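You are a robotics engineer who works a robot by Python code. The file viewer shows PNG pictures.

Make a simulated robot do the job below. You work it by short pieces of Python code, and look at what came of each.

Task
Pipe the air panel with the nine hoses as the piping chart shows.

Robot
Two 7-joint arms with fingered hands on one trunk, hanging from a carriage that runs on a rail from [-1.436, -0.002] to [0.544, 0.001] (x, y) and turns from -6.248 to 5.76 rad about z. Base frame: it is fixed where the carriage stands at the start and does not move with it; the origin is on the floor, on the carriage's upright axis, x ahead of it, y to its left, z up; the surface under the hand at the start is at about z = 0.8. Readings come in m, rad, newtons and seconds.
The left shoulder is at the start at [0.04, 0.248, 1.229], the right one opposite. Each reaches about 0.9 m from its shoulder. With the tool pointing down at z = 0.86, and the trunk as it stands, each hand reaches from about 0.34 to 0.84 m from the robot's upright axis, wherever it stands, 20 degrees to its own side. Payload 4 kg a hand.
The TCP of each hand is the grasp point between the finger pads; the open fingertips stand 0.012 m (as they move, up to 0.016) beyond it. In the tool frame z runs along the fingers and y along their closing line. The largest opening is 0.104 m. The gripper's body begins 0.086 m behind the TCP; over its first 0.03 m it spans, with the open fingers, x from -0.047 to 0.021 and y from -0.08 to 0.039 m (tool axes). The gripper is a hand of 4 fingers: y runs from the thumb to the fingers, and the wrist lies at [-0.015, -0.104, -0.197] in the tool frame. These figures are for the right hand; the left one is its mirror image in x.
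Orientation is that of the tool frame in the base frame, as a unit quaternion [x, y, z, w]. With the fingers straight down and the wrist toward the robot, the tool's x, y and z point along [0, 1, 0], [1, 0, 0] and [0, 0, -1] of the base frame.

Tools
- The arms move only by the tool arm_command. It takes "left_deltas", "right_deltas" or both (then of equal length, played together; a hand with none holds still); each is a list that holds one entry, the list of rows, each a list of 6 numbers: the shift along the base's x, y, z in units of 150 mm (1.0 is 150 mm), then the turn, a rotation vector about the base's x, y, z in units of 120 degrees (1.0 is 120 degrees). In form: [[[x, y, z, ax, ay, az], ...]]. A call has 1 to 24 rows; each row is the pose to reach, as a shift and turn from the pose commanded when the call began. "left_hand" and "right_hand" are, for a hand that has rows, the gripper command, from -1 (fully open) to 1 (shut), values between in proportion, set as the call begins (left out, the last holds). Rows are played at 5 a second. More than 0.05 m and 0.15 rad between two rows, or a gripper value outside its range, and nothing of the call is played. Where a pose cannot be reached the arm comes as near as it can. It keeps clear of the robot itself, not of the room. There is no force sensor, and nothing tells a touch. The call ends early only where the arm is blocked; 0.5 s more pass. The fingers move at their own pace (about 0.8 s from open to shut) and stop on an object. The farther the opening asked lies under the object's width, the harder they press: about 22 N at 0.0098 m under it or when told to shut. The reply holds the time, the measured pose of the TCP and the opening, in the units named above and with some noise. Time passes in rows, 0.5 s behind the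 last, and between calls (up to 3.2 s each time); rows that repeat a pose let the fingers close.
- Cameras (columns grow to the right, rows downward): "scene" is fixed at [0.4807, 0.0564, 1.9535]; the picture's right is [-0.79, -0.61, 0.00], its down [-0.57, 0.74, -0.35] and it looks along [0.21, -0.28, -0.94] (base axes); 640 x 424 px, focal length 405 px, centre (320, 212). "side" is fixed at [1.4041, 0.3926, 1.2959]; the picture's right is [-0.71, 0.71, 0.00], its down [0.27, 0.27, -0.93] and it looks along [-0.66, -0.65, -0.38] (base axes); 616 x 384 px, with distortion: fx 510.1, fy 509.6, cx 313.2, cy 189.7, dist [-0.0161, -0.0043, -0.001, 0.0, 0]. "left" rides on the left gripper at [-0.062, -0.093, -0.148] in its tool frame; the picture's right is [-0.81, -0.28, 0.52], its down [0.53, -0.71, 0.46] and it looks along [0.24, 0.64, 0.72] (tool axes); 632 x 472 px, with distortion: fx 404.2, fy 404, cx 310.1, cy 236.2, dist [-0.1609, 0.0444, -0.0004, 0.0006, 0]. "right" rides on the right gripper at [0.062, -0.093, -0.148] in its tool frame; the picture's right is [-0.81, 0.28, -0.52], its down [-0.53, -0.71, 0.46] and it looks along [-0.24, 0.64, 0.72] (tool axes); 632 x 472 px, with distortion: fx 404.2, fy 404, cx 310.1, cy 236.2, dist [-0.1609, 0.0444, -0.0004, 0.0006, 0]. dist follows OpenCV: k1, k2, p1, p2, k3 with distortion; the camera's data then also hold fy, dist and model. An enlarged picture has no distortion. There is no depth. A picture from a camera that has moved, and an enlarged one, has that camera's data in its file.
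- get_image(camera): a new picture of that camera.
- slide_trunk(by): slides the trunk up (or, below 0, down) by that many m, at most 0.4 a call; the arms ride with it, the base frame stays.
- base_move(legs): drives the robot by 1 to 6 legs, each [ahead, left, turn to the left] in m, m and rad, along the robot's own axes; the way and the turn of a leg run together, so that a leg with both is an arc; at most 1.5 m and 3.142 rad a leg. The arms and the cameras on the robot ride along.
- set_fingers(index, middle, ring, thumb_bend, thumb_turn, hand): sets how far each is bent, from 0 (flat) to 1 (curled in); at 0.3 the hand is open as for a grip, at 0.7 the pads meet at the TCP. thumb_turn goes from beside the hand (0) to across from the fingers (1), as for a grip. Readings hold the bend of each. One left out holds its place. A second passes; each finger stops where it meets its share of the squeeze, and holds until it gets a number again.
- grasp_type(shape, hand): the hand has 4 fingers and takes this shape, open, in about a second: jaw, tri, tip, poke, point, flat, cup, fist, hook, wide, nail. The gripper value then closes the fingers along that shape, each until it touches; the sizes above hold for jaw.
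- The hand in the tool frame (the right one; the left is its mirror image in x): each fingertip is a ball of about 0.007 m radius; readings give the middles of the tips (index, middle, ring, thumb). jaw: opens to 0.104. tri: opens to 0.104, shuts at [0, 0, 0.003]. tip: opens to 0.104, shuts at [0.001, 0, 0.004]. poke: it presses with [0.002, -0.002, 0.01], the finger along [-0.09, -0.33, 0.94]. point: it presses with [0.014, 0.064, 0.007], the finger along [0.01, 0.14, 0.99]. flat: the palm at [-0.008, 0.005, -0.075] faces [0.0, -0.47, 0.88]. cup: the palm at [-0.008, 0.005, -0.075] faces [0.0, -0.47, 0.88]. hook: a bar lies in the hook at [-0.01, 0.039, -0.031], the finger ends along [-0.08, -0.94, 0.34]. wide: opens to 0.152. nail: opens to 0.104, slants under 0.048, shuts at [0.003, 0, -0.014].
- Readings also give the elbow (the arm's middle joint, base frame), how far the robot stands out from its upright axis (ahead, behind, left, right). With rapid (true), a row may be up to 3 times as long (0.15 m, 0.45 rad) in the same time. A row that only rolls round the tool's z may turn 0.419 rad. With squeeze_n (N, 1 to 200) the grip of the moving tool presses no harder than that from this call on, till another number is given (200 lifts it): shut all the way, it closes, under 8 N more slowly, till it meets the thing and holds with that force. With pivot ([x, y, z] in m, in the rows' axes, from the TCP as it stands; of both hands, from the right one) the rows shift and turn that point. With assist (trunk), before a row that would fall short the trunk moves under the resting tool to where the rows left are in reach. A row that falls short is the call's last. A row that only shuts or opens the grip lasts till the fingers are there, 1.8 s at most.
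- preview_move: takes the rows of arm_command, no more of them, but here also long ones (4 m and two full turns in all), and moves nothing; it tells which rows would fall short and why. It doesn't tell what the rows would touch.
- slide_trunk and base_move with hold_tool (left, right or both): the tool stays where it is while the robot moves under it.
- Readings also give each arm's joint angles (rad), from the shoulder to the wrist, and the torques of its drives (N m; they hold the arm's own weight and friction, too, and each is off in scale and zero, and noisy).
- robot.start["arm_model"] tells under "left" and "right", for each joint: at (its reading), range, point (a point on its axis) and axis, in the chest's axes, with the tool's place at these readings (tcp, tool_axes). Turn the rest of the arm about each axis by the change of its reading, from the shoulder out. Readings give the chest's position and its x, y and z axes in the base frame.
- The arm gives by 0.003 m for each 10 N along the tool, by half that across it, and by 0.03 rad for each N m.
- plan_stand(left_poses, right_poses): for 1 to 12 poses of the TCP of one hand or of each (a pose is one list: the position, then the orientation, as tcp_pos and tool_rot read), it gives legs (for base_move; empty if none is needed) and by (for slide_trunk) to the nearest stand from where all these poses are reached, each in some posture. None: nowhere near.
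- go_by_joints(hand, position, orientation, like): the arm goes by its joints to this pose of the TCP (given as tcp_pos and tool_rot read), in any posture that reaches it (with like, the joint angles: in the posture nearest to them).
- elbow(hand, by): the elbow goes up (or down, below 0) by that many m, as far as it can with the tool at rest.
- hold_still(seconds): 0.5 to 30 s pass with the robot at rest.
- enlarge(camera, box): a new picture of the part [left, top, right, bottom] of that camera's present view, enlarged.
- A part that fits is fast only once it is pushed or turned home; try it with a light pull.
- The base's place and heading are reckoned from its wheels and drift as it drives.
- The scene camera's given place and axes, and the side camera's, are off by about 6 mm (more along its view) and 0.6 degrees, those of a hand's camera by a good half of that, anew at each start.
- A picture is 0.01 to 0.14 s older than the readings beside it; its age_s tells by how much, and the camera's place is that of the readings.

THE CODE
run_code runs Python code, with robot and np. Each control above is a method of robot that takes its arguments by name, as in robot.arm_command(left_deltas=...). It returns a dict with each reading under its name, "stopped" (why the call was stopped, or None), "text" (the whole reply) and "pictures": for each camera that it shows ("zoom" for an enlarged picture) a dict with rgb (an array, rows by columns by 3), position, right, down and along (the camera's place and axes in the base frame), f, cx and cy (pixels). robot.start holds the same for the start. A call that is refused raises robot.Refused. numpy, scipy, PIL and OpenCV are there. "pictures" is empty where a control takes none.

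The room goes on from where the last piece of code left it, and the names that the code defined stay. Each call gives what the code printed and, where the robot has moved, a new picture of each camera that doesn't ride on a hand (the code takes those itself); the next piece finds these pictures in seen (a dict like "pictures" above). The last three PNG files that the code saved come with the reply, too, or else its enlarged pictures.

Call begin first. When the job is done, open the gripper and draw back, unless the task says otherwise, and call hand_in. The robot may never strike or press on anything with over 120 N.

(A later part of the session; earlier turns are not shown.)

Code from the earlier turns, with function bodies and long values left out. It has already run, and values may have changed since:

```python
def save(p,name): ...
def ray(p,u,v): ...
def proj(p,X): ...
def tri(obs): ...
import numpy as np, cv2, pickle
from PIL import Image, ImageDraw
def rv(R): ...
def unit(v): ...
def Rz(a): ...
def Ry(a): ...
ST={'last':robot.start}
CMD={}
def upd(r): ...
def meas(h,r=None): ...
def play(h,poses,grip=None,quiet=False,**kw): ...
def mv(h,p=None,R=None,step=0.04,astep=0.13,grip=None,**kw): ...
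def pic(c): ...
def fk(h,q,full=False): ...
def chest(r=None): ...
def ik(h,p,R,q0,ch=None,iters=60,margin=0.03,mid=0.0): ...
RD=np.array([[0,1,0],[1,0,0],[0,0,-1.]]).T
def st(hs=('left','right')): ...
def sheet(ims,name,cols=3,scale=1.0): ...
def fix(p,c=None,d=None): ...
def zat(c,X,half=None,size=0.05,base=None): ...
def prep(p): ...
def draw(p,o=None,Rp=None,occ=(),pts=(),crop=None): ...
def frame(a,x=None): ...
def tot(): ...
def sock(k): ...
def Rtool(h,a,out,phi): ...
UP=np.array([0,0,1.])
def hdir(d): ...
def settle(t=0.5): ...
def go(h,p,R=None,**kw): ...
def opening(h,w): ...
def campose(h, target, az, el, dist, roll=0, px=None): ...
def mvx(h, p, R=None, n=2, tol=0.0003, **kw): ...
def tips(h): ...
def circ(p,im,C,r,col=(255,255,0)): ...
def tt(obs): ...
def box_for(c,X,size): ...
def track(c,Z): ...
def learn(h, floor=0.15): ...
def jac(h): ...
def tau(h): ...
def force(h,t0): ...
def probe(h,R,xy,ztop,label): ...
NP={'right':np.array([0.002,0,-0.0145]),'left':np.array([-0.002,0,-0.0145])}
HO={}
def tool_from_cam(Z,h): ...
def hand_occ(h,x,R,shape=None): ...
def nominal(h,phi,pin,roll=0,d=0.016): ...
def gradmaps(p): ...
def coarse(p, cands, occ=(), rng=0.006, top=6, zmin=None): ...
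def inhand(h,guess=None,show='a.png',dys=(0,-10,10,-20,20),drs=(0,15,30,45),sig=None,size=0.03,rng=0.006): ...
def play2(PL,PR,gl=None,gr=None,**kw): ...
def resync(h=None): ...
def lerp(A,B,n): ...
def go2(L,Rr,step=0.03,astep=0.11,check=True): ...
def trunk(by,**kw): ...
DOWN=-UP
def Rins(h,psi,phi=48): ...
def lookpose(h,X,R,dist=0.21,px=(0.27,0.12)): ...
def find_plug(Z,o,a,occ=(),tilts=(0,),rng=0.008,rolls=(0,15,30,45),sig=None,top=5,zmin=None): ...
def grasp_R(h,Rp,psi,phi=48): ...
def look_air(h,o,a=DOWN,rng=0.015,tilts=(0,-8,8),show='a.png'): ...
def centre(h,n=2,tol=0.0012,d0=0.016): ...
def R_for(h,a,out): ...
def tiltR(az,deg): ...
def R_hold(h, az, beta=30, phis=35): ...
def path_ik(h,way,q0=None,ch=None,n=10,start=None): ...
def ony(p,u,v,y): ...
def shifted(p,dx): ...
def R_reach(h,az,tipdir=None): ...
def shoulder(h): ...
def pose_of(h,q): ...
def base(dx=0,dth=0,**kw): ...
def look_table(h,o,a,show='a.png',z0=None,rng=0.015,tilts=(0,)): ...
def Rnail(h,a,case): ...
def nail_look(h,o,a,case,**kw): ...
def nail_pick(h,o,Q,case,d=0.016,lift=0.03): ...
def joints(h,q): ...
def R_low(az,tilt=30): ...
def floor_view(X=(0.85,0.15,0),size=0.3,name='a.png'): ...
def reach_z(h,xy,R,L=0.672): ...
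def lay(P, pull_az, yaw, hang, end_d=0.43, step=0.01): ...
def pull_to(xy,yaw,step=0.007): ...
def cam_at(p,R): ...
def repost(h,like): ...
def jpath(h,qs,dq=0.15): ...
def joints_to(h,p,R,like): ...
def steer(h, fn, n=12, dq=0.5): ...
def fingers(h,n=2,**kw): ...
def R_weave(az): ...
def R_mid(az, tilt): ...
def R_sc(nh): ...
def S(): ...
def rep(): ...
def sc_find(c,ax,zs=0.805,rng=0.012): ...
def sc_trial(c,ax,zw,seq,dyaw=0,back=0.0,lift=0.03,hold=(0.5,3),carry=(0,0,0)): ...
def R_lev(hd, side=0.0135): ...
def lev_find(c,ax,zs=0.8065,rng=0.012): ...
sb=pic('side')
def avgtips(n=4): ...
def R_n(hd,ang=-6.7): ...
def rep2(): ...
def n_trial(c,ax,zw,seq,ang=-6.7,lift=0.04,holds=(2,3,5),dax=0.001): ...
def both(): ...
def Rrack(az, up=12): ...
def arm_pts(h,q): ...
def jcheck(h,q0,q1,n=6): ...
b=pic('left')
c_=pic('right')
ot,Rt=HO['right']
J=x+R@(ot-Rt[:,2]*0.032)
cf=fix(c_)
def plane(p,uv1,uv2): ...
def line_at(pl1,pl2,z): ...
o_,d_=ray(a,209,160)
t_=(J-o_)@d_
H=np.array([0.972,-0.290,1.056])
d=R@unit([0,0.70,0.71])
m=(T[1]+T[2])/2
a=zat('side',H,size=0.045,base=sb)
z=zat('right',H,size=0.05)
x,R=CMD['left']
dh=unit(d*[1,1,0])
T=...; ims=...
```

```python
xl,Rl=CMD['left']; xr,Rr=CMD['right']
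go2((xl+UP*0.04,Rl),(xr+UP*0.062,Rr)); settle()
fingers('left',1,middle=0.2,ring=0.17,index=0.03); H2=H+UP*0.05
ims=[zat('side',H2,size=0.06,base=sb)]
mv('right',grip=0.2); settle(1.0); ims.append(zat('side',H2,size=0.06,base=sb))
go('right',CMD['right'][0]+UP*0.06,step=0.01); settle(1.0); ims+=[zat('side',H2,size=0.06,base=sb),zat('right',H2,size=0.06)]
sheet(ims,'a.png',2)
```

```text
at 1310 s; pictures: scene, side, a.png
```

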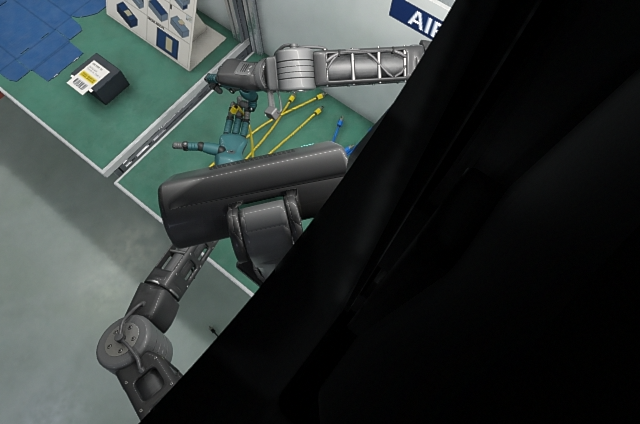

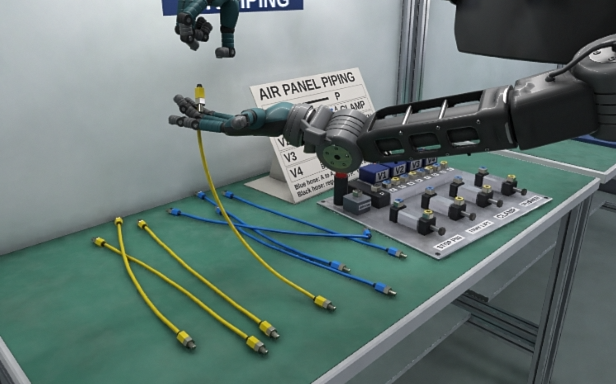

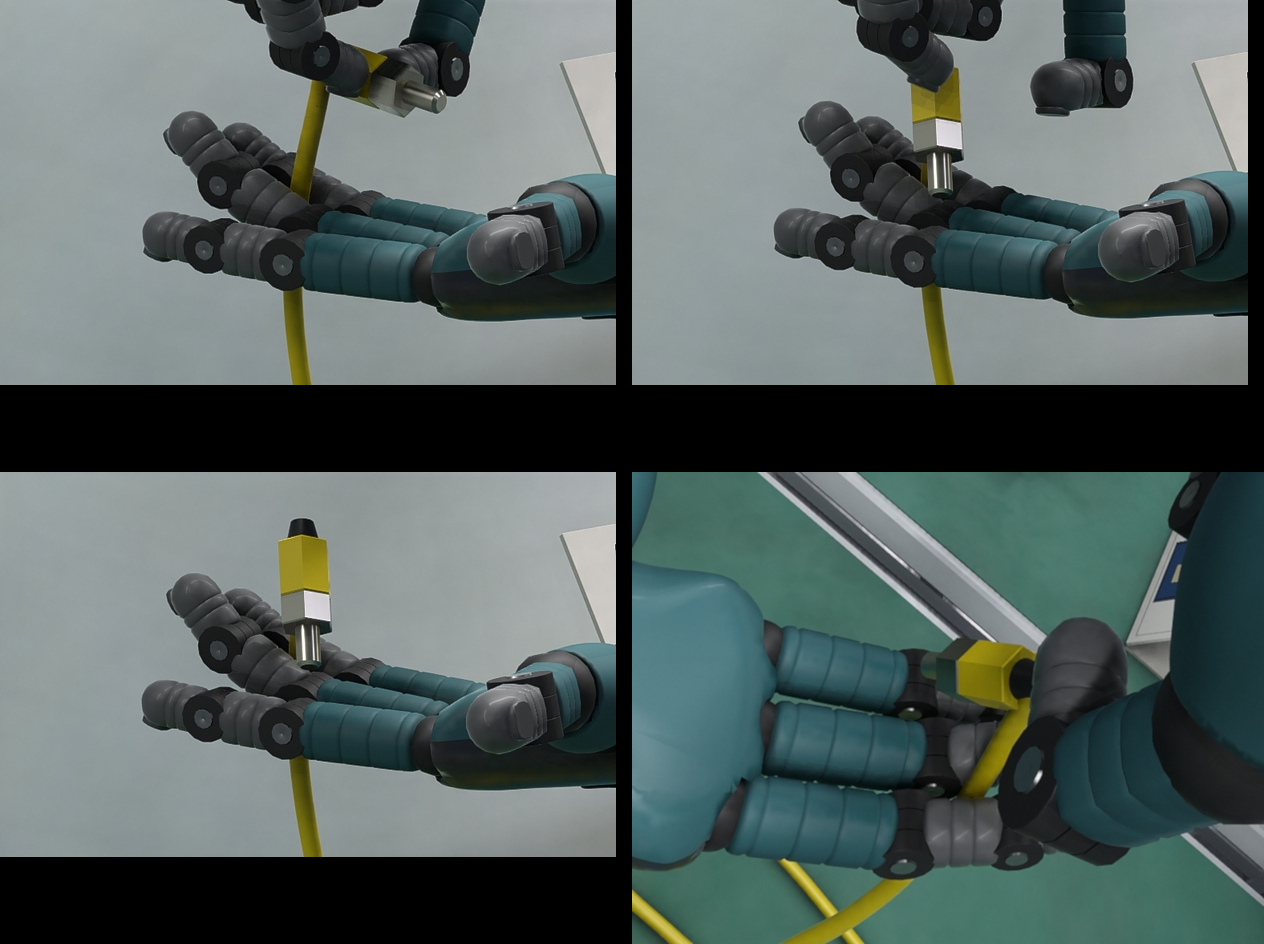

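```python
go('right',[0.95,-0.42,1.20],step=0.03)
fingers('left',1,middle=0.28,ring=0.26)
xl,Rl=CMD['left']; go('left',xl+np.array([-0.01,0.08,0.12]),step=0.015); go('left',xl+np.array([-0.01,0.09,0.29]),step=0.015); settle(2); st()
Sl=CMD['left'][0]+Rl@np.array([0.02,0.06,-0.035]); print('slot',Sl)
for psi in (180,200,220):
    R=Rtool('right',DOWN,hdir(psi),90)
    for q0 in (ST['last']['right_joint angles'],[0.8,0.8,-1.0,1.8,1.8,-0.8,0.3]):
        q,e=ik('right',Sl+DOWN*0.42,R,q0); print(psi,np.round(q,2),round(e,3),*arm_pts('right',q))
print(NP)
```

```text
left [0.9646, -0.1652, 1.4631] q [1.714, 0.396, -1.595, 1.775, -0.565, -0.424, -0.913] elb [0.7548, 0.3451, 1.3646] open 0.1656
right [0.9503, -0.4207, 1.2012] q [1.484, 1.606, -1.389, 1.977, 1.477, -0.703, 0.161] elb [0.4601, -0.572, 1.3227] open 0.0421
base [0.4049, 0.0008, -0.01] chest [0.4063, 0.0017, 1.3202] out [0.621, 0.094, 0.404, 0.638] t 1320.5
slot [ 0.9606 -0.1968  1.3991]
180 [ 1.    1.07 -1.84  1.84 -1.58 -0.71  1.13] 0.0 [ 0.59 -0.52  1.21] [ 0.76 -0.3   0.99]
180 [-0.16  0.52 -0.24  1.84 -1.    0.32 -0.12] 0.0 [ 0.43 -0.4   1.03] [ 0.76 -0.3   0.99]
200 [ 1.26  1.03 -2.12  1.65  0.97  0.8  -1.36] 0.0 [ 0.62 -0.51  1.25] [ 0.81 -0.36  0.99]
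200 [ 0.96  1.09 -1.72  1.65  0.72  0.69 -1.22] 0.0 [ 0.59 -0.52  1.21] [ 0.81 -0.36  0.99]
220 [ 1.07  0.98 -1.79  1.37  0.3   1.04 -0.8 ] 0.0 [ 0.62 -0.5   1.22] [ 0.88 -0.4   0.99]
220 [ 0.07  0.3   0.03  1.43  1.89 -1.45 -2.97] 0.083 [ 0.5  -0.35  1.01] [ 0.85 -0.38  0.96]
{'right': array([ 0.002 ,  0.    , -0.0145]), 'left': array([-0.002 ,  0.    , -0.0145])}
at 1321 s; pictures: scene, side
```

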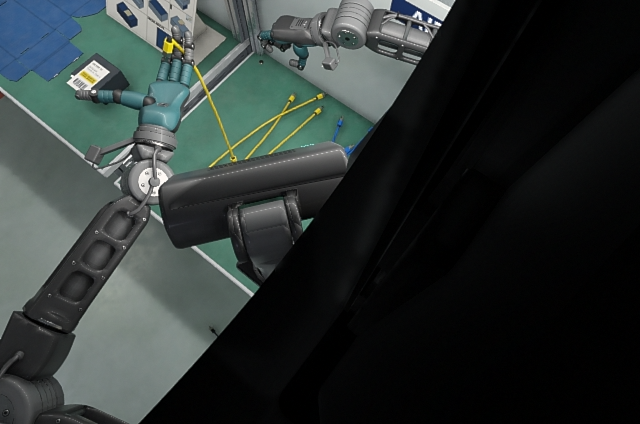

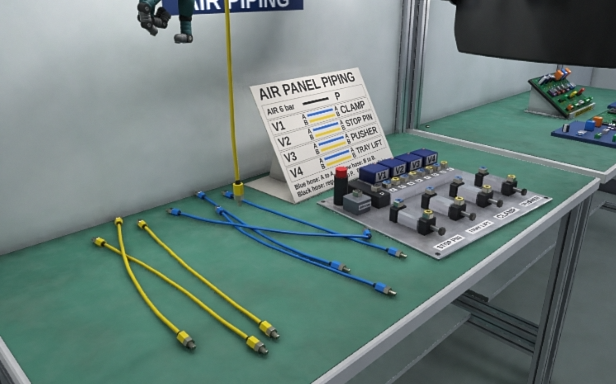

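```python
sb=pic('side'); o_,d_=ray(fix(sb,'side'),238,197); t_=((Sl-o_)[:2]@d_[:2])/(d_[:2]@d_[:2]); og=o_+d_*t_; print(og)
Rg=Rtool('right',DOWN,hdir(180),90); pg=og+UP*0.014-Rg@NP['right']; p0=pg-Rg[:,2]*0.08
qt,e=ik('right',p0,Rg,[1.0,1.07,-1.84,1.84,-1.58,-0.71,1.13]); print(np.round(qt,2),e); jcheck('right',ST['last']['right_joint angles'],qt)
```

```text
[ 0.9718 -0.205   0.9878]
[ 0.98  1.22 -1.86  2.04 -1.57 -0.72  1.04] 6.963853756484968e-05
[ 0.95 -0.42  1.2 ] elb [ 0.46 -0.57  1.32] wr [ 0.8  -0.48  1.36]
[ 0.97 -0.45  1.12] elb [ 0.49 -0.57  1.31] wr [ 0.81 -0.44  1.28]
[ 0.99 -0.46  1.08] elb [ 0.51 -0.57  1.3 ] wr [ 0.81 -0.41  1.21]
[ 1.   -0.41  1.05] elb [ 0.53 -0.56  1.28] wr [ 0.79 -0.37  1.14]
[ 0.98 -0.32  1.03] elb [ 0.54 -0.55  1.26] wr [ 0.76 -0.34  1.07]
[ 0.91 -0.2   1.  ] elb [ 0.55 -0.54  1.23] wr [ 0.71 -0.31  1.02]
at 1324 s; pictures: none, as the robot has not moved
```

```python
def steer_to(h,p,R,like,n=10,dq=0.6,verbose=False):
    qt,e=ik(h,p,R,like)
    for i in range(n):
        q=np.array(ST['last'][h+'_joint angles']); x,T=CMD[h]
        if np.linalg.norm(x-p)<0.05 and np.linalg.norm(rv(T@R.T))<0.3: break
        d=qt-q; d*=min(1,dq/np.abs(d).max()); r=play(h,jpath(h,[q+d]))
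        if verbose: print(r[h+'_joint angles'])
        if r['bad']: return None
    return go(h,p,R)
mv('right',grip=0.35)
steer_to('right',pg-Rg[:,2]*0.12+[0,-0.03,0],Rg,qt); go('right',pg-Rg[:,2]*0.07+[0,0.035,0],Rg,step=0.02); learn('right'); settle(); st(['right'])
a=fix(pic('right')); Image.fromarray(draw(a,pts=[og])).save('b.png')
o,Q,s,im=look_air('right',og,rng=0.025)
```

```text
right [0.916, -0.1711, 1.0039] q [0.899, 1.129, -1.752, 2.033, -1.466, -0.693, 0.911] elb [0.5679, -0.5274, 1.2145] open 0.0334
base [0.4049, 0.0008, -0.01] chest [0.4065, 0.0013, 1.3213] out [0.621, 0.094, 0.404, 0.601] t 1338.1
air plug [ 0.9682 -0.2197  0.9828] axis [ 0.18  0.04 -0.98] corner az 12 score 0.68 sway mm [0.1 0.1 0.1]
at 1339 s; pictures: scene, side, b.png, a.png
```

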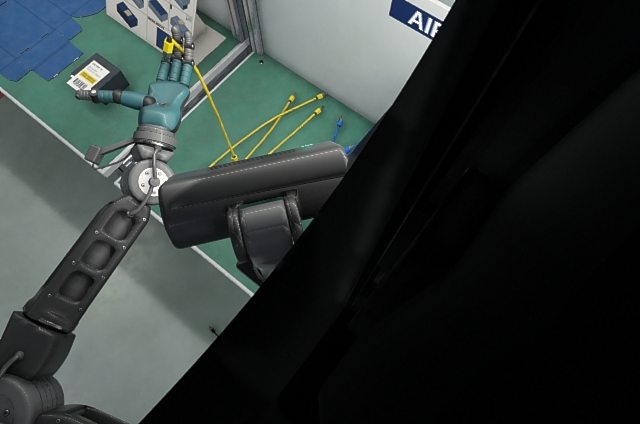

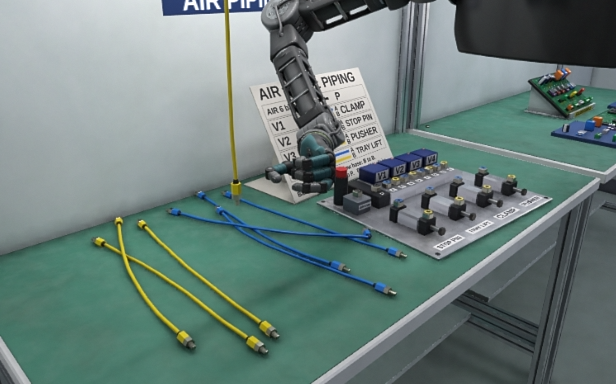

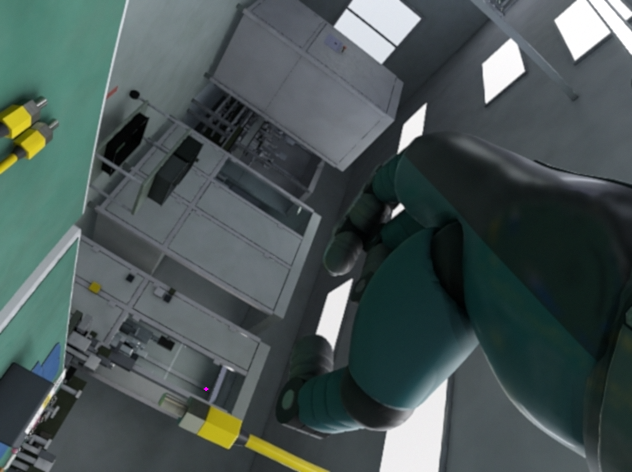

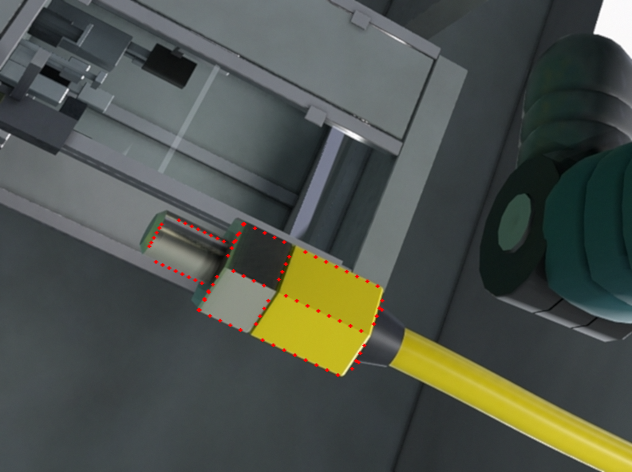

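```python
Zr=zat('right',o+UP*0.01,size=0.04); Zs=zat('side',o+UP*0.01,size=0.04,base=sb)
os_,Qs,ss=find_plug(Zs,o,DOWN,(),rng=0.015)[:3]; print(os_,ss)
o3,e3=tri([(Zr,*proj(Zr,o+UP*0.012)),(Zs,*proj(Zs,os_+UP*0.012))]); print(o3,e3)
c3=o3; pg=c3+UP*0.002-Rg@NP['right']
go('right',pg-Rg[:,2]*0.05,Rg,step=0.015); go('right',pg,Rg,step=0.008); settle(1)
HO['right']=(NP['right']+np.array([0.014,0,0]),Rg.T@frame(DOWN))
im=inhand('right',show=None); sheet([draw(Zs,os_,Qs),im,zat('side',c3,size=0.04,base=sb)],'a.png',2)
```

```text
[ 0.9635 -0.2201  0.9788] 0.8100732363661489
[ 0.9633 -0.2204  0.9922] [0.0014, 0.0014]
<string>:10: RuntimeWarning: invalid value encountered in divide
Traceback (most recent call last):
  File "code136", line 7, in <module>
    im=inhand('right',show=None); sheet([draw(Zs,os_,Qs),im,zat('side',c3,size=0.04,base=sb)],'a.png',2)
  File "code37", line 33, in inhand
    F=[fit_plug([Z],o,Q,occ,rngs=(0.0015,0.001,0.0007,0.0004,0.0004),sig=sig or [0.002]*3+[0.2]*3) for s,o,Q in coarse(Z,C,occ,rng)]
                                                                                                                ~~~~~~^^^^^^^^^^^^^
  File "code37", line 15, in coarse
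    dist=(o-p['position'])@p['along']; sc_=p['f']/dist; p.setdefault('_sc',sc_); G=gradmaps(p)
                                                                                   ~~~~~~~~^^^
  File "code37", line 8, in gradmaps
    g=np.clip((g-0.7*g2-3)/10,0,1); w=max(1,int(0.0004*sc_)); g=cv2.dilate(g,cv2.getStructuringElement(cv2.MORPH_ELLIPSE,(2*w+1,2*w+1))); G.append(cv2.GaussianBlur(g,(0,0),w))
                                            ~~~^^^^^^^^^^^^
ValueError: cannot convert float NaN to integer
at 1343 s; pictures: scene, side, 1837_zoom.png, 1838_zoom.png, 1845_zoom.png
```

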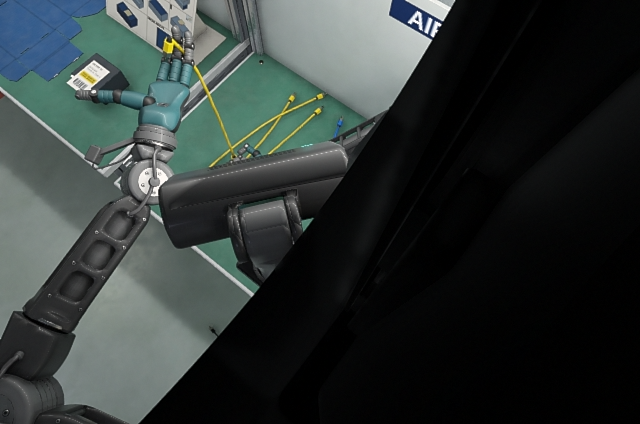

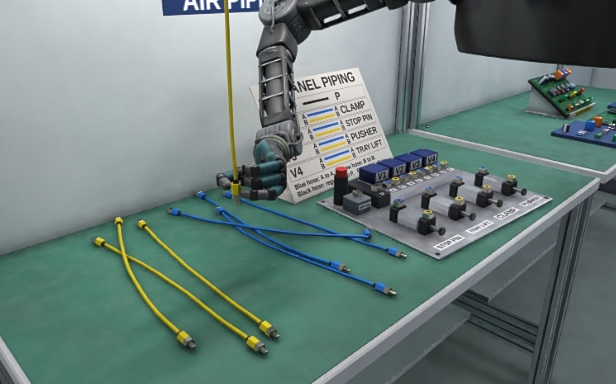

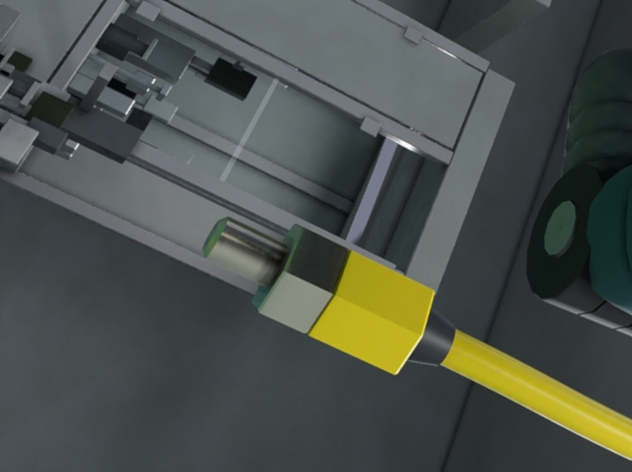

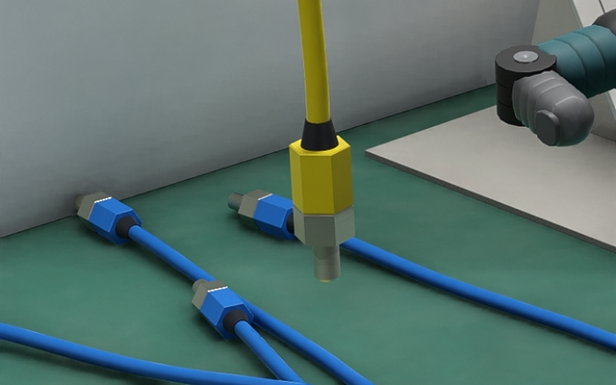

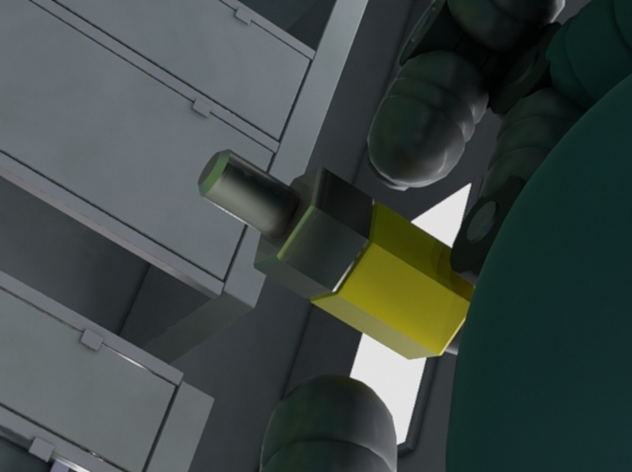

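```python
HO['right']=(NP['right']+np.array([0.014,0,0]),Rg.T@frame(DOWN,[1,0,0]))
im=inhand('right',show=None); ims=[im]
ot,Rt=HO['right']; d=ot-Rt[:,2]*0.014-NP['right']; print(d)
d=np.clip(d,-0.005,0.005); mv('right',CMD['right'][0]+Rg@d); settle(1.0); HO['right']=(ot-d,Rt); ims.append(inhand('right',show=None))
for w in (0.024,0.018): mv('right',grip=opening('right',w),squeeze_n=6)
mv('right',grip=1.0,squeeze_n=6); settle(); print(ST['last']['right_opening']); mv('right',grip=1.0,squeeze_n=200); settle(); print(ST['last']['right_opening'])
ims.append(inhand('right',show=None)); ims.append(zat('side',c3,size=0.04,base=sb)); sheet(ims,'a.png',2)
```

```text
right pinch pt [ -0.6  -3.6 -14.4] phi 88.9 skew 1.1 roll(30=flat) 43 score 0.86
[-0.0006 -0.0035  0.0002]
right pinch pt [ -0.4  -0.4 -15. ] phi 89.2 skew 0.9 roll(30=flat) 43 score 0.87
0.0089
0.0072
right pinch pt [ -2.3  -5.5 -17.3] phi 73.9 skew 5.0 roll(30=flat) 22 score 0.62
at 1349 s; pictures: scene, side, a.png
```

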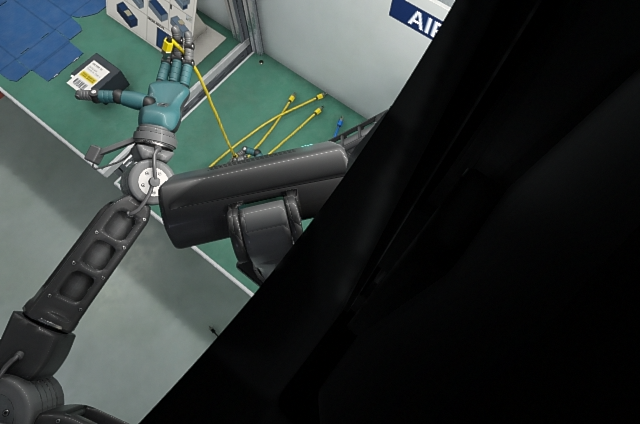

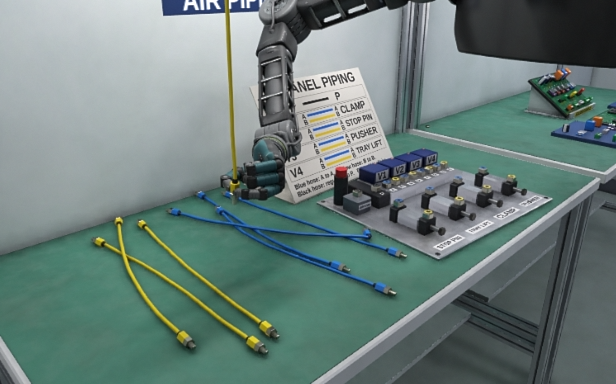

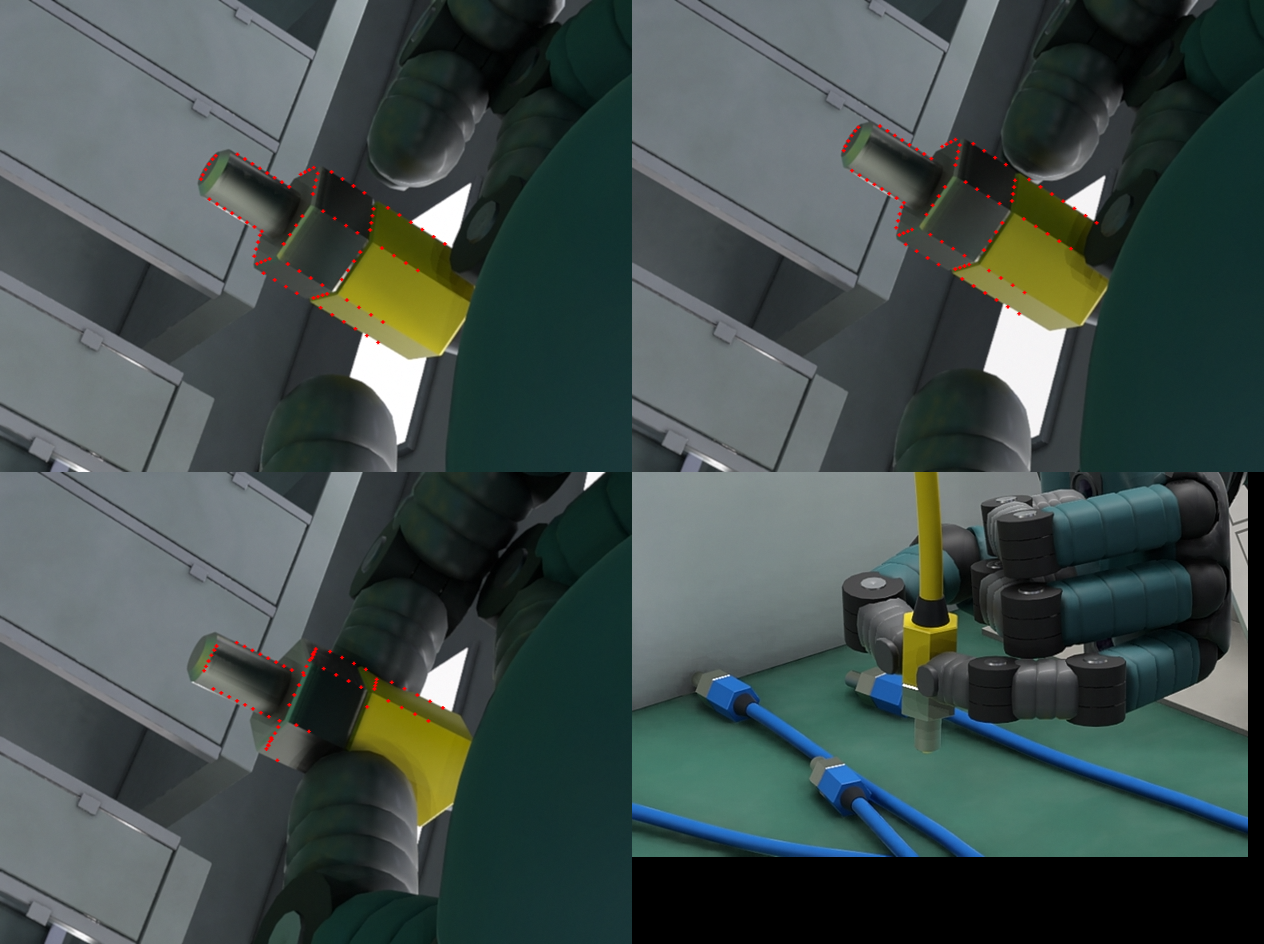

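```python
HO['right']=(np.array([0.0135,-0.001,-0.0145]),Rg.T@frame(DOWN,[1,0,0]))
ims=[zat('scene',Sl+UP*0.02,size=0.06)]
go('right',CMD['right'][0]+DOWN*0.025,step=0.004); settle(1.0); ims.append(zat('scene',Sl+UP*0.02,size=0.06)); sheet(ims,'a.png',2); print(ST['last']['right_opening'])
Rup=Rtool('right',UP,-hdir(35),90); pr=np.array([1.02,-0.36,1.13])
qt,e=ik('right',pr,Rup,[1.0,1.0,-1.5,1.6,1.5,-0.7,0.2]); print(np.round(qt,2),e); jcheck('right',ST['last']['right_joint angles'],qt)
```

```text
0.0069
[ 0.56  1.31 -1.03  1.94  2.36  0.72  0.5 ] 9.032800143721406e-05
[ 0.98 -0.22  0.97] elb [ 0.59 -0.52  1.21] wr [ 0.78 -0.33  0.99]
[ 0.97 -0.28  0.9 ] elb [ 0.57 -0.53  1.21] wr [ 0.79 -0.34  1.01]
[ 0.92 -0.24  0.89] elb [ 0.55 -0.54  1.22] wr [ 0.79 -0.35  1.03]
[ 0.92 -0.2   0.97] elb [ 0.54 -0.54  1.22] wr [ 0.79 -0.36  1.06]
[ 0.97 -0.24  1.09] elb [ 0.53 -0.55  1.23] wr [ 0.8  -0.37  1.09]
[ 1.02 -0.36  1.13] elb [ 0.51 -0.56  1.24] wr [ 0.8  -0.39  1.12]
at 1352 s; pictures: scene, side, a.png
```

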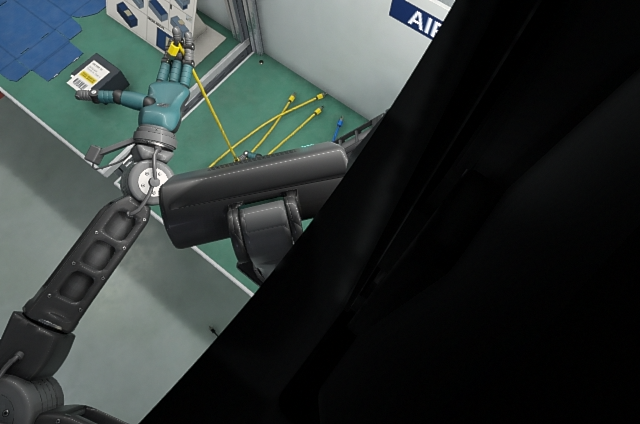

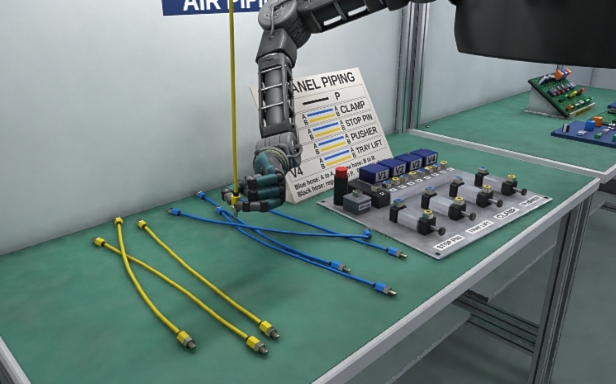

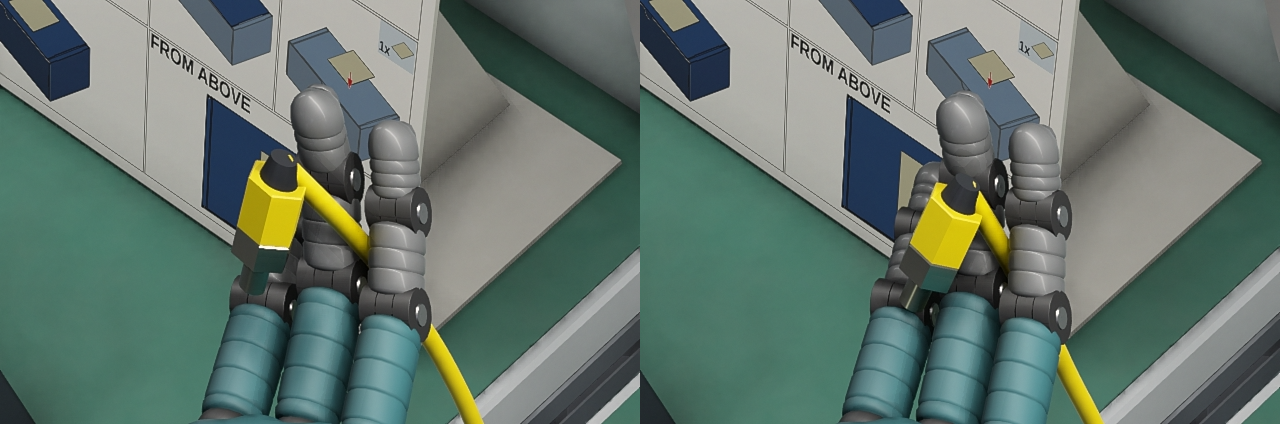

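```python
xl,Rl=CMD['left']
go2((xl+[0,0.03,-0.10],Rl),([0.99,-0.29,1.02],Rg),step=0.02)
R1=Rz(10)@Ry(-45)@RD
go2((xl+[0,0.04,-0.20],Rl),([1.01,-0.35,1.08],R1),step=0.02,astep=0.1); st(['right'])
go2((xl+[0,0.02,-0.29],Rl),([1.03,-0.35,1.15],Rup),step=0.02,astep=0.1); settle(1); st()
save(zat('side',[1.0,-0.26,1.03],size=0.17,base=sb),'a.png')
```

```text
right [1.0111, -0.3496, 1.0805] q [1.077, 1.395, -1.527, 1.962, -0.698, -0.476, 2.117] elb [0.5229, -0.5633, 1.2833] open 0.0069
base [0.4049, 0.0008, -0.01] chest [0.4057, -0.0, 1.3227] out [0.623, 0.094, 0.438, 0.631] t 1357.8
left [0.9671, -0.1427, 1.1752] q [1.094, 0.384, -1.642, 1.573, -1.62, -0.553, -0.405] elb [0.7243, 0.3418, 1.1735] open 0.165
right [1.0297, -0.3504, 1.1496] q [0.024, 0.902, -0.206, 1.955, -0.475, -0.464, 2.911] elb [0.4792, -0.4995, 1.1151] open 0.0073
base [0.4049, 0.0008, -0.01] chest [0.4066, 0.0013, 1.3213] out [0.639, 0.094, 0.408, 0.581] t 1362.9
at 1363 s; pictures: scene, side, a.png
```

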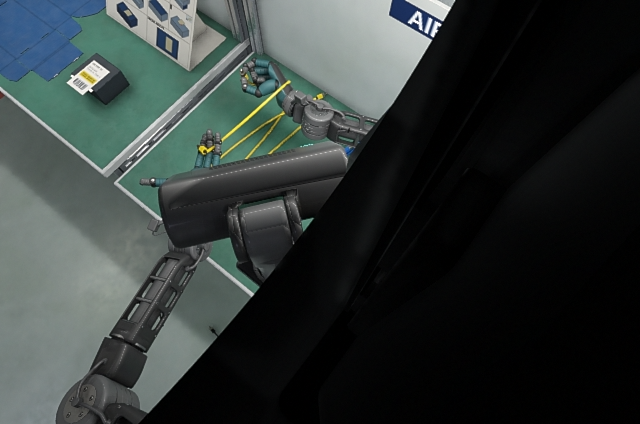

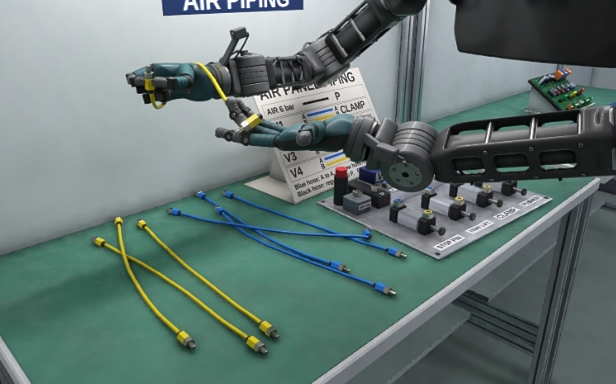

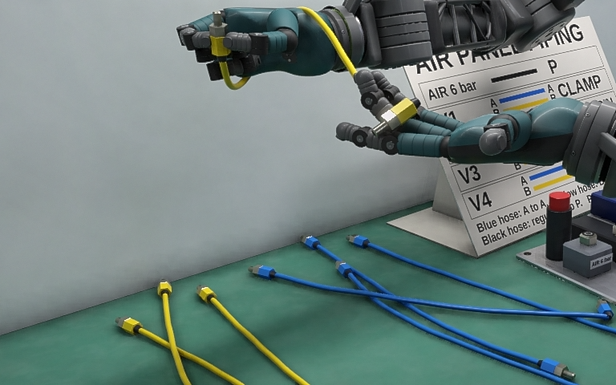

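```python
go2((xl+[0,0.0,-0.26],Rl),([1.01,-0.33,1.08],R1),step=0.02,astep=0.1); st(['right'])
save(zat('side',[1.0,-0.26,1.10],size=0.17,base=sb),'a.png')
```

```text
right [1.0099, -0.3284, 1.0804] q [0.349, 1.272, -0.7, 1.993, -0.447, -0.428, 1.684] elb [0.5053, -0.5545, 1.2212] open 0.0076
base [0.4049, 0.0008, -0.01] chest [0.4066, 0.0006, 1.3207] out [0.622, 0.094, 0.393, 0.63] t 1366.7
at 1367 s; pictures: scene, side, a.png
```

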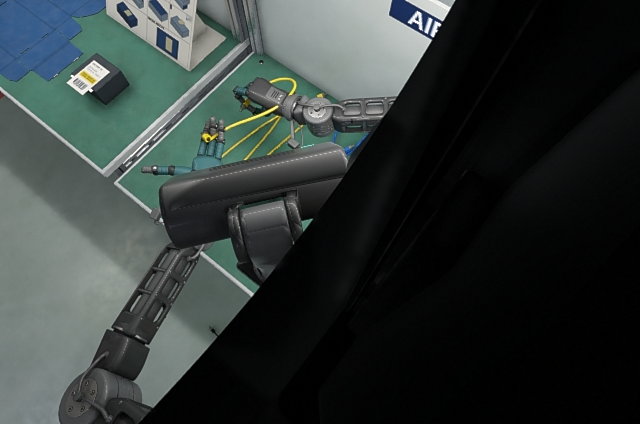

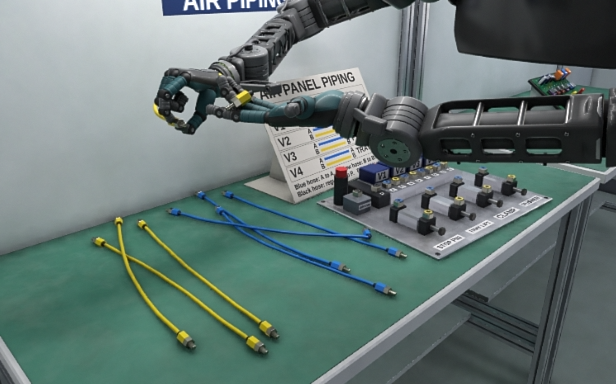

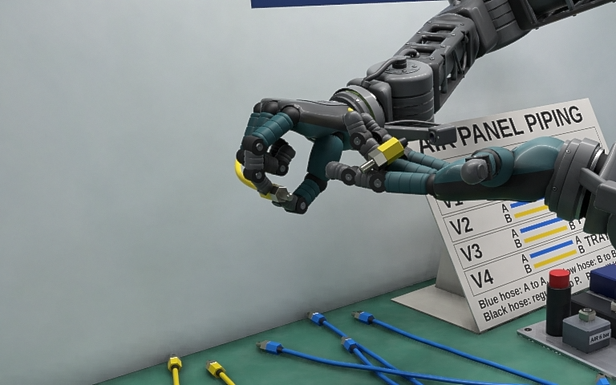

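```python
R2=Rz(20)@Ry(-60)@RD
go2((xl+[0.06,-0.02,-0.24],Rl),([0.92,-0.33,1.05],R1),step=0.015,astep=0.1)
go2((xl+[0.08,-0.02,-0.30],Rl),([0.86,-0.31,1.05],R1),step=0.015,astep=0.1); settle(1); st()
save(zat('side',[0.97,-0.28,1.08],size=0.17,base=sb),'a.png')
```

```text
left [1.0457, -0.1851, 1.1648] q [1.192, 0.129, -1.728, 1.117, -1.801, -0.613, -0.03] elb [0.7494, 0.2602, 1.1956] open 0.165
right [0.8603, -0.3095, 1.0478] q [-0.119, 1.662, -0.681, 2.365, -0.963, -0.84, 2.26] elb [0.4664, -0.5732, 1.3256] open 0.0075
base [0.4049, 0.0008, -0.01] chest [0.4062, 0.0012, 1.32] out [0.701, 0.094, 0.334, 0.646] t 1371.1
at 1371 s; pictures: scene, side, a.png
```

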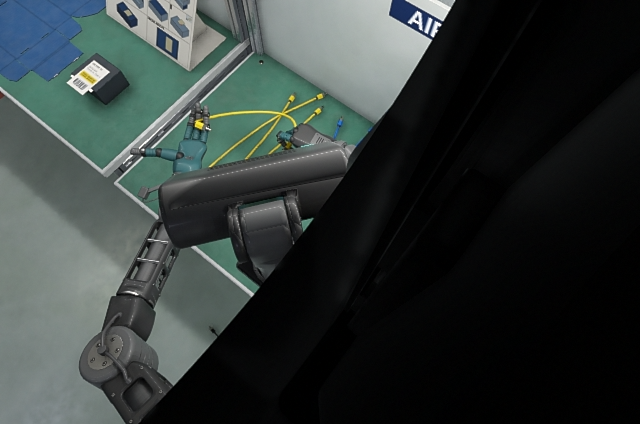

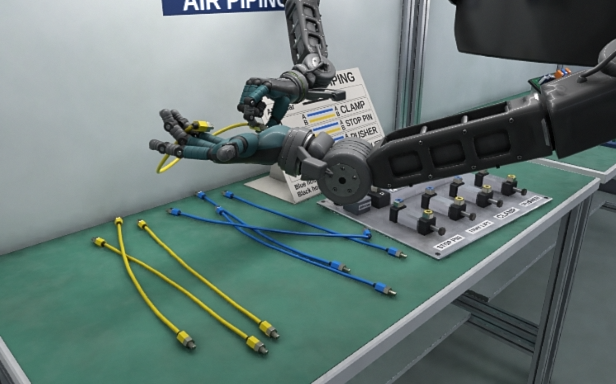

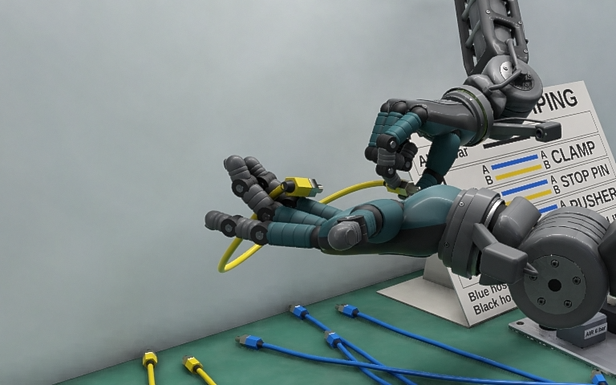

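```python
qt,e=ik('right',[0.92,-0.33,1.15],Rup,[0.1,0.3,0.0,2.2,0.6,-0.8,1.2]); print(np.round(qt,2),e); jcheck('right',ST['last']['right_joint angles'],qt)
```

```text
[-0.3   0.11  0.31  2.3   0.53 -0.48  1.29] 4.1577702283003414e-07
[ 0.86 -0.31  1.05] elb [ 0.47 -0.57  1.33] wr [ 0.65 -0.36  1.11]
[ 0.89 -0.27  1.06] elb [ 0.46 -0.56  1.23] wr [ 0.68 -0.31  1.12]
[ 0.92 -0.24  1.08] elb [ 0.44 -0.52  1.15] wr [ 0.71 -0.29  1.14]
[ 0.93 -0.24  1.11] elb [ 0.42 -0.46  1.08] wr [ 0.72 -0.3   1.16]
[ 0.94 -0.27  1.14] elb [ 0.4  -0.38  1.03] wr [ 0.72 -0.33  1.16]
[ 0.92 -0.33  1.15] elb [ 0.38 -0.29  1.  ] wr [ 0.7  -0.36  1.14]
at 1371 s; pictures: none, as the robot has not moved
```

```python
Rup2=Rz(25)@Ry(10)@Rz(-25)@Rtool('right',UP,-hdir(25),90)
r=go('right',[0.92,-0.35,1.16],Rup2,step=0.015,astep=0.09); settle(); st(['right'])
save(zat('side',[0.97,-0.28,1.05],size=0.19,base=sb),'a.png')
```

```text
NOT MOVED right hand would fall short: row 5, 6 (row 5: joint 3, 7 at its end (1 is at the shoulder); short by 0.015 m and 0.175 rad; another posture of the arm reaches the last pose; with assist the robot looks for a place from which the rows are in reach)
right fingertips at the last pose, as now bent (base frame): [[0.912, -0.364, 1.166], [0.865, -0.371, 1.161], [0.855, -0.374, 1.147], [0.901, -0.344, 1.167]]
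right [0.8603, -0.3094, 1.0478] q [-0.119, 1.662, -0.681, 2.365, -0.963, -0.84, 2.26] elb [0.4664, -0.5732, 1.3256] open 0.0075
base [0.4049, 0.0008, -0.01] chest [0.4062, 0.0012, 1.32] out [0.701, 0.094, 0.334, 0.646] t 1371.6
at 1372 s; pictures: scene, side, a.png
```

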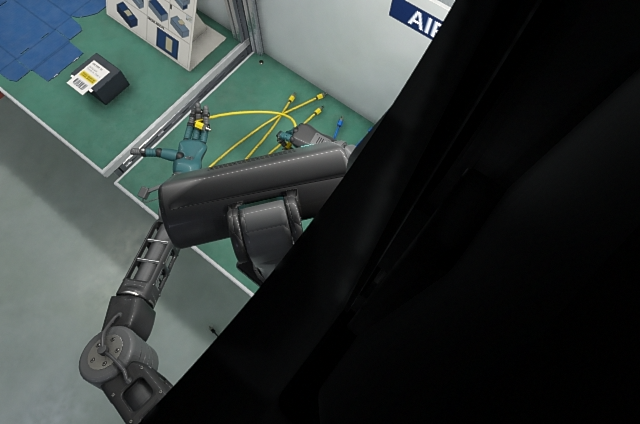

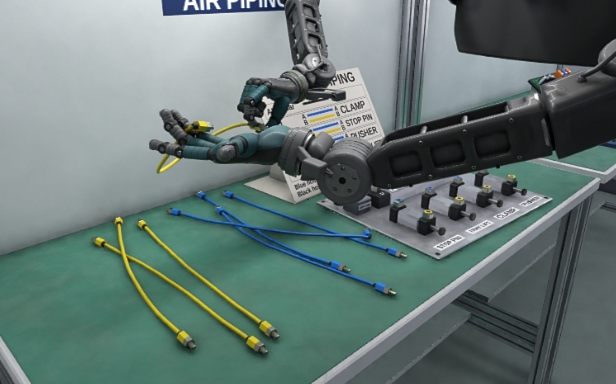

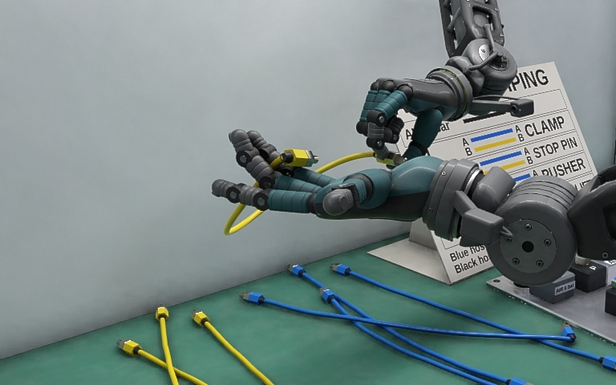

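```python
upd(robot.elbow(hand='right',by=-0.15)); settle(); st(['right'])
go('right',[0.88,-0.33,1.10],Rz(35)@Ry(-40)@RD,step=0.015,astep=0.09); st(['right'])
Rup=Rtool('right',UP,-hdir(45),90)
r=go('right',[0.92,-0.34,1.16],Rup,step=0.015,astep=0.09); settle(); st(['right'])
save(zat('side',[0.97,-0.28,1.05],size=0.19,base=sb),'a.png')
```

```text
right [0.8598, -0.31, 1.0501] q [1.129, 1.655, -1.866, 2.389, -0.925, -0.749, 2.168] elb [0.4388, -0.5749, 1.2991] open 0.0075
base [0.4049, 0.0008, -0.01] chest [0.4056, 0.0009, 1.3085] out [0.701, 0.094, 0.338, 0.645] t 1375.5
!! right stopped: None err 0.0155 0.113
t_elbow: [0.4114, -0.5705, 1.3238]
right hand out of reach, approached as far as the arm can: row 4 (row 4: joint 7 at its end (1 is at the shoulder); short by 0.003 m and 0.017 rad)
right joints allow a turn about the tool's z of: [0.0, 0.0]
trunk travel left (down, up): [-0.431, 0.332]
robot x, y, heading: [0.4049, 0.0008, -0.01]
stands out: [0.701, 0.094, 0.336, 0.64]
chest position: [0.4057, -0.0001, 1.3162]
chest axes: [[1.0, -0.0066, -0.0001], [0.0066, 1.0, 0.0001], [0.0001, -0.0001, 1.0]]
right [0.874, -0.3235, 1.0873] q [1.194, 1.758, -1.707, 2.244, -1.677, -0.229, 2.974] elb [0.4114, -0.5705, 1.3238] open 0.0075
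base [0.4049, 0.0008, -0.01] chest [0.4057, -0.0001, 1.3162] out [0.701, 0.094, 0.336, 0.64] t 1378.1
NOT MOVED right hand would fall short: row 1, 2, 3, 4, 5, 6 (row 1: joint 7 at its end (1 is at the shoulder); short by 0.013 m and 0.244 rad; another posture of the arm reaches the last pose; with assist the robot looks for a place from which the rows are in reach)
right fingertips at the last pose, as now bent (base frame): [[0.918, -0.357, 1.164], [0.878, -0.379, 1.151], [0.871, -0.383, 1.135], [0.901, -0.343, 1.164]]
right [0.8742, -0.3238, 1.0875] q [1.194, 1.758, -1.707, 2.244, -1.679, -0.229, 2.976] elb [0.4114, -0.5705, 1.3238] open 0.0075
base [0.4049, 0.0008, -0.01] chest [0.4058, -0.0001, 1.3162] out [0.701, 0.094, 0.336, 0.64] t 1378.7
at 1379 s; pictures: scene, side, a.png
```

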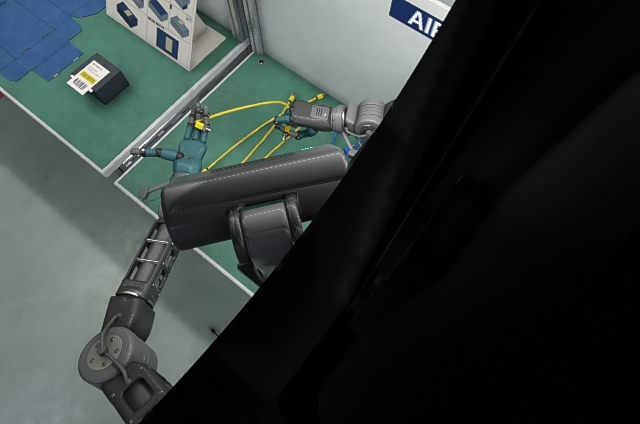

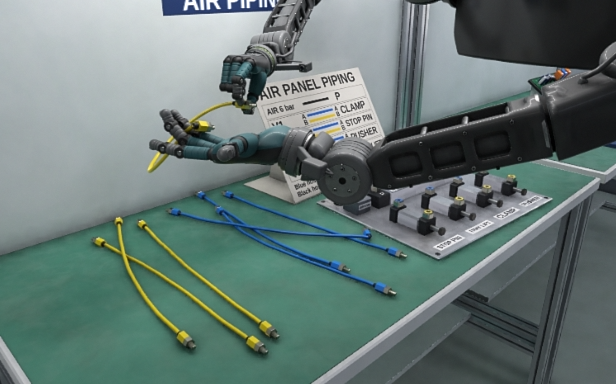

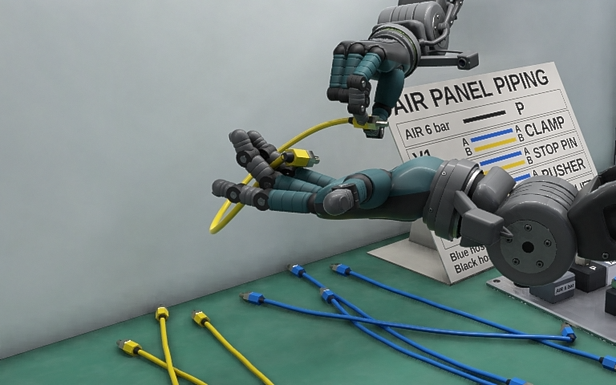

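```python
def ik_fix(h,p,q567,q0):
    # joints 1-4 such that the TCP is at p with the wrist joints as given
    q=np.array(q0,float); q[4:]=q567; c,C=chest(); pt=C.T@(np.array(p)-c)
    for i in range(30):
        x,T,P,A=fk(h,q,True); e=pt-x
        if np.linalg.norm(e)<1e-4: break
        J=np.cross(A,x-P).T[:,:4]; q[:4]+=J.T@np.linalg.solve(J@J.T+1e-4*np.eye(3),e)
    return q
def unwind(h,p,wps,dq=0.45,verbose=True):
    for tgt in wps:
        for i in range(10):
            q=np.array(ST['last'][h+'_joint angles']); d=np.array(tgt)-q[4:]
            if np.abs(d).max()<0.25: break
            d*=min(1,dq/np.abs(d).max()); x=CMD[h][0]; dp=np.array(p)-x; pp=x+dp*min(1,0.04/max(1e-6,np.linalg.norm(dp)))
            R=pose_of(h,ik_fix(h,pp,q[4:]+d,q))[1]; r=mv(h,pp,R,step=0.02,astep=0.1)
            if verbose: print(r[h+'_joint angles'])
            if r['bad']: return
unwind('right',[0.91,-0.34,1.10],[(-1.3,-0.7,2.5),(0.0,-0.9,1.4),(0.9,-0.8,0.9)])
print(np.round(CMD['right'][1],2))
```

```text
[1.175, 1.649, -1.808, 2.211, -1.332, -0.668, 2.538]
[1.182, 1.632, -1.777, 2.306, -0.901, -0.742, 2.175]
[1.208, 1.606, -1.712, 2.377, -0.464, -0.817, 1.799]
[1.264, 1.566, -1.625, 2.396, -0.005, -0.888, 1.41]
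[1.323, 1.56, -1.546, 2.334, 0.456, -0.831, 1.148]
[1.363, 1.543, -1.494, 2.225, 0.911, -0.796, 0.894]
[[-0.08  0.98  0.19]
 [ 1.    0.06  0.07]
 [ 0.05  0.19 -0.98]]
at 1385 s; pictures: scene, side
```

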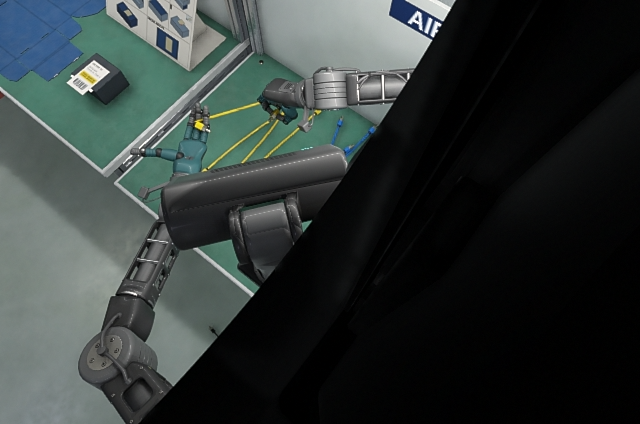

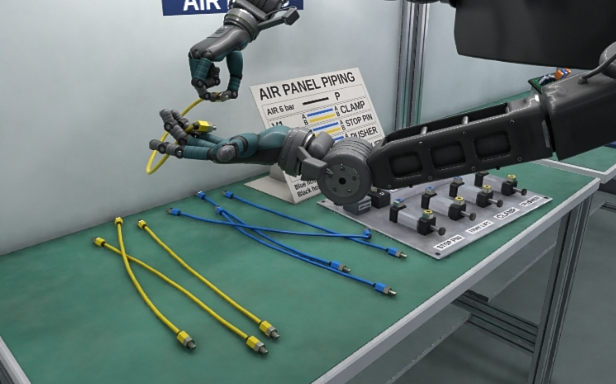

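```python
Rup=Rtool('right',UP,-hdir(50),90)
r=go('right',[0.94,-0.35,1.17],Rup,step=0.015,astep=0.09); settle(); st(['right'])
a=zat('side',[0.99,-0.28,1.05],size=0.19,base=sb); b=zat('scene',[0.99,-0.28,1.1],size=0.16); sheet([a,b],'a.png',2)
```

```text
right [0.9409, -0.3509, 1.1684] q [-0.267, 0.529, 0.354, 2.138, 1.145, -0.438, 1.108] elb [0.3991, -0.4231, 1.0456] open 0.0072
base [0.4049, 0.0008, -0.01] chest [0.4058, -0.0001, 1.3162] out [0.701, 0.094, 0.336, 0.499] t 1392.6
at 1393 s; pictures: scene, side, a.png
```

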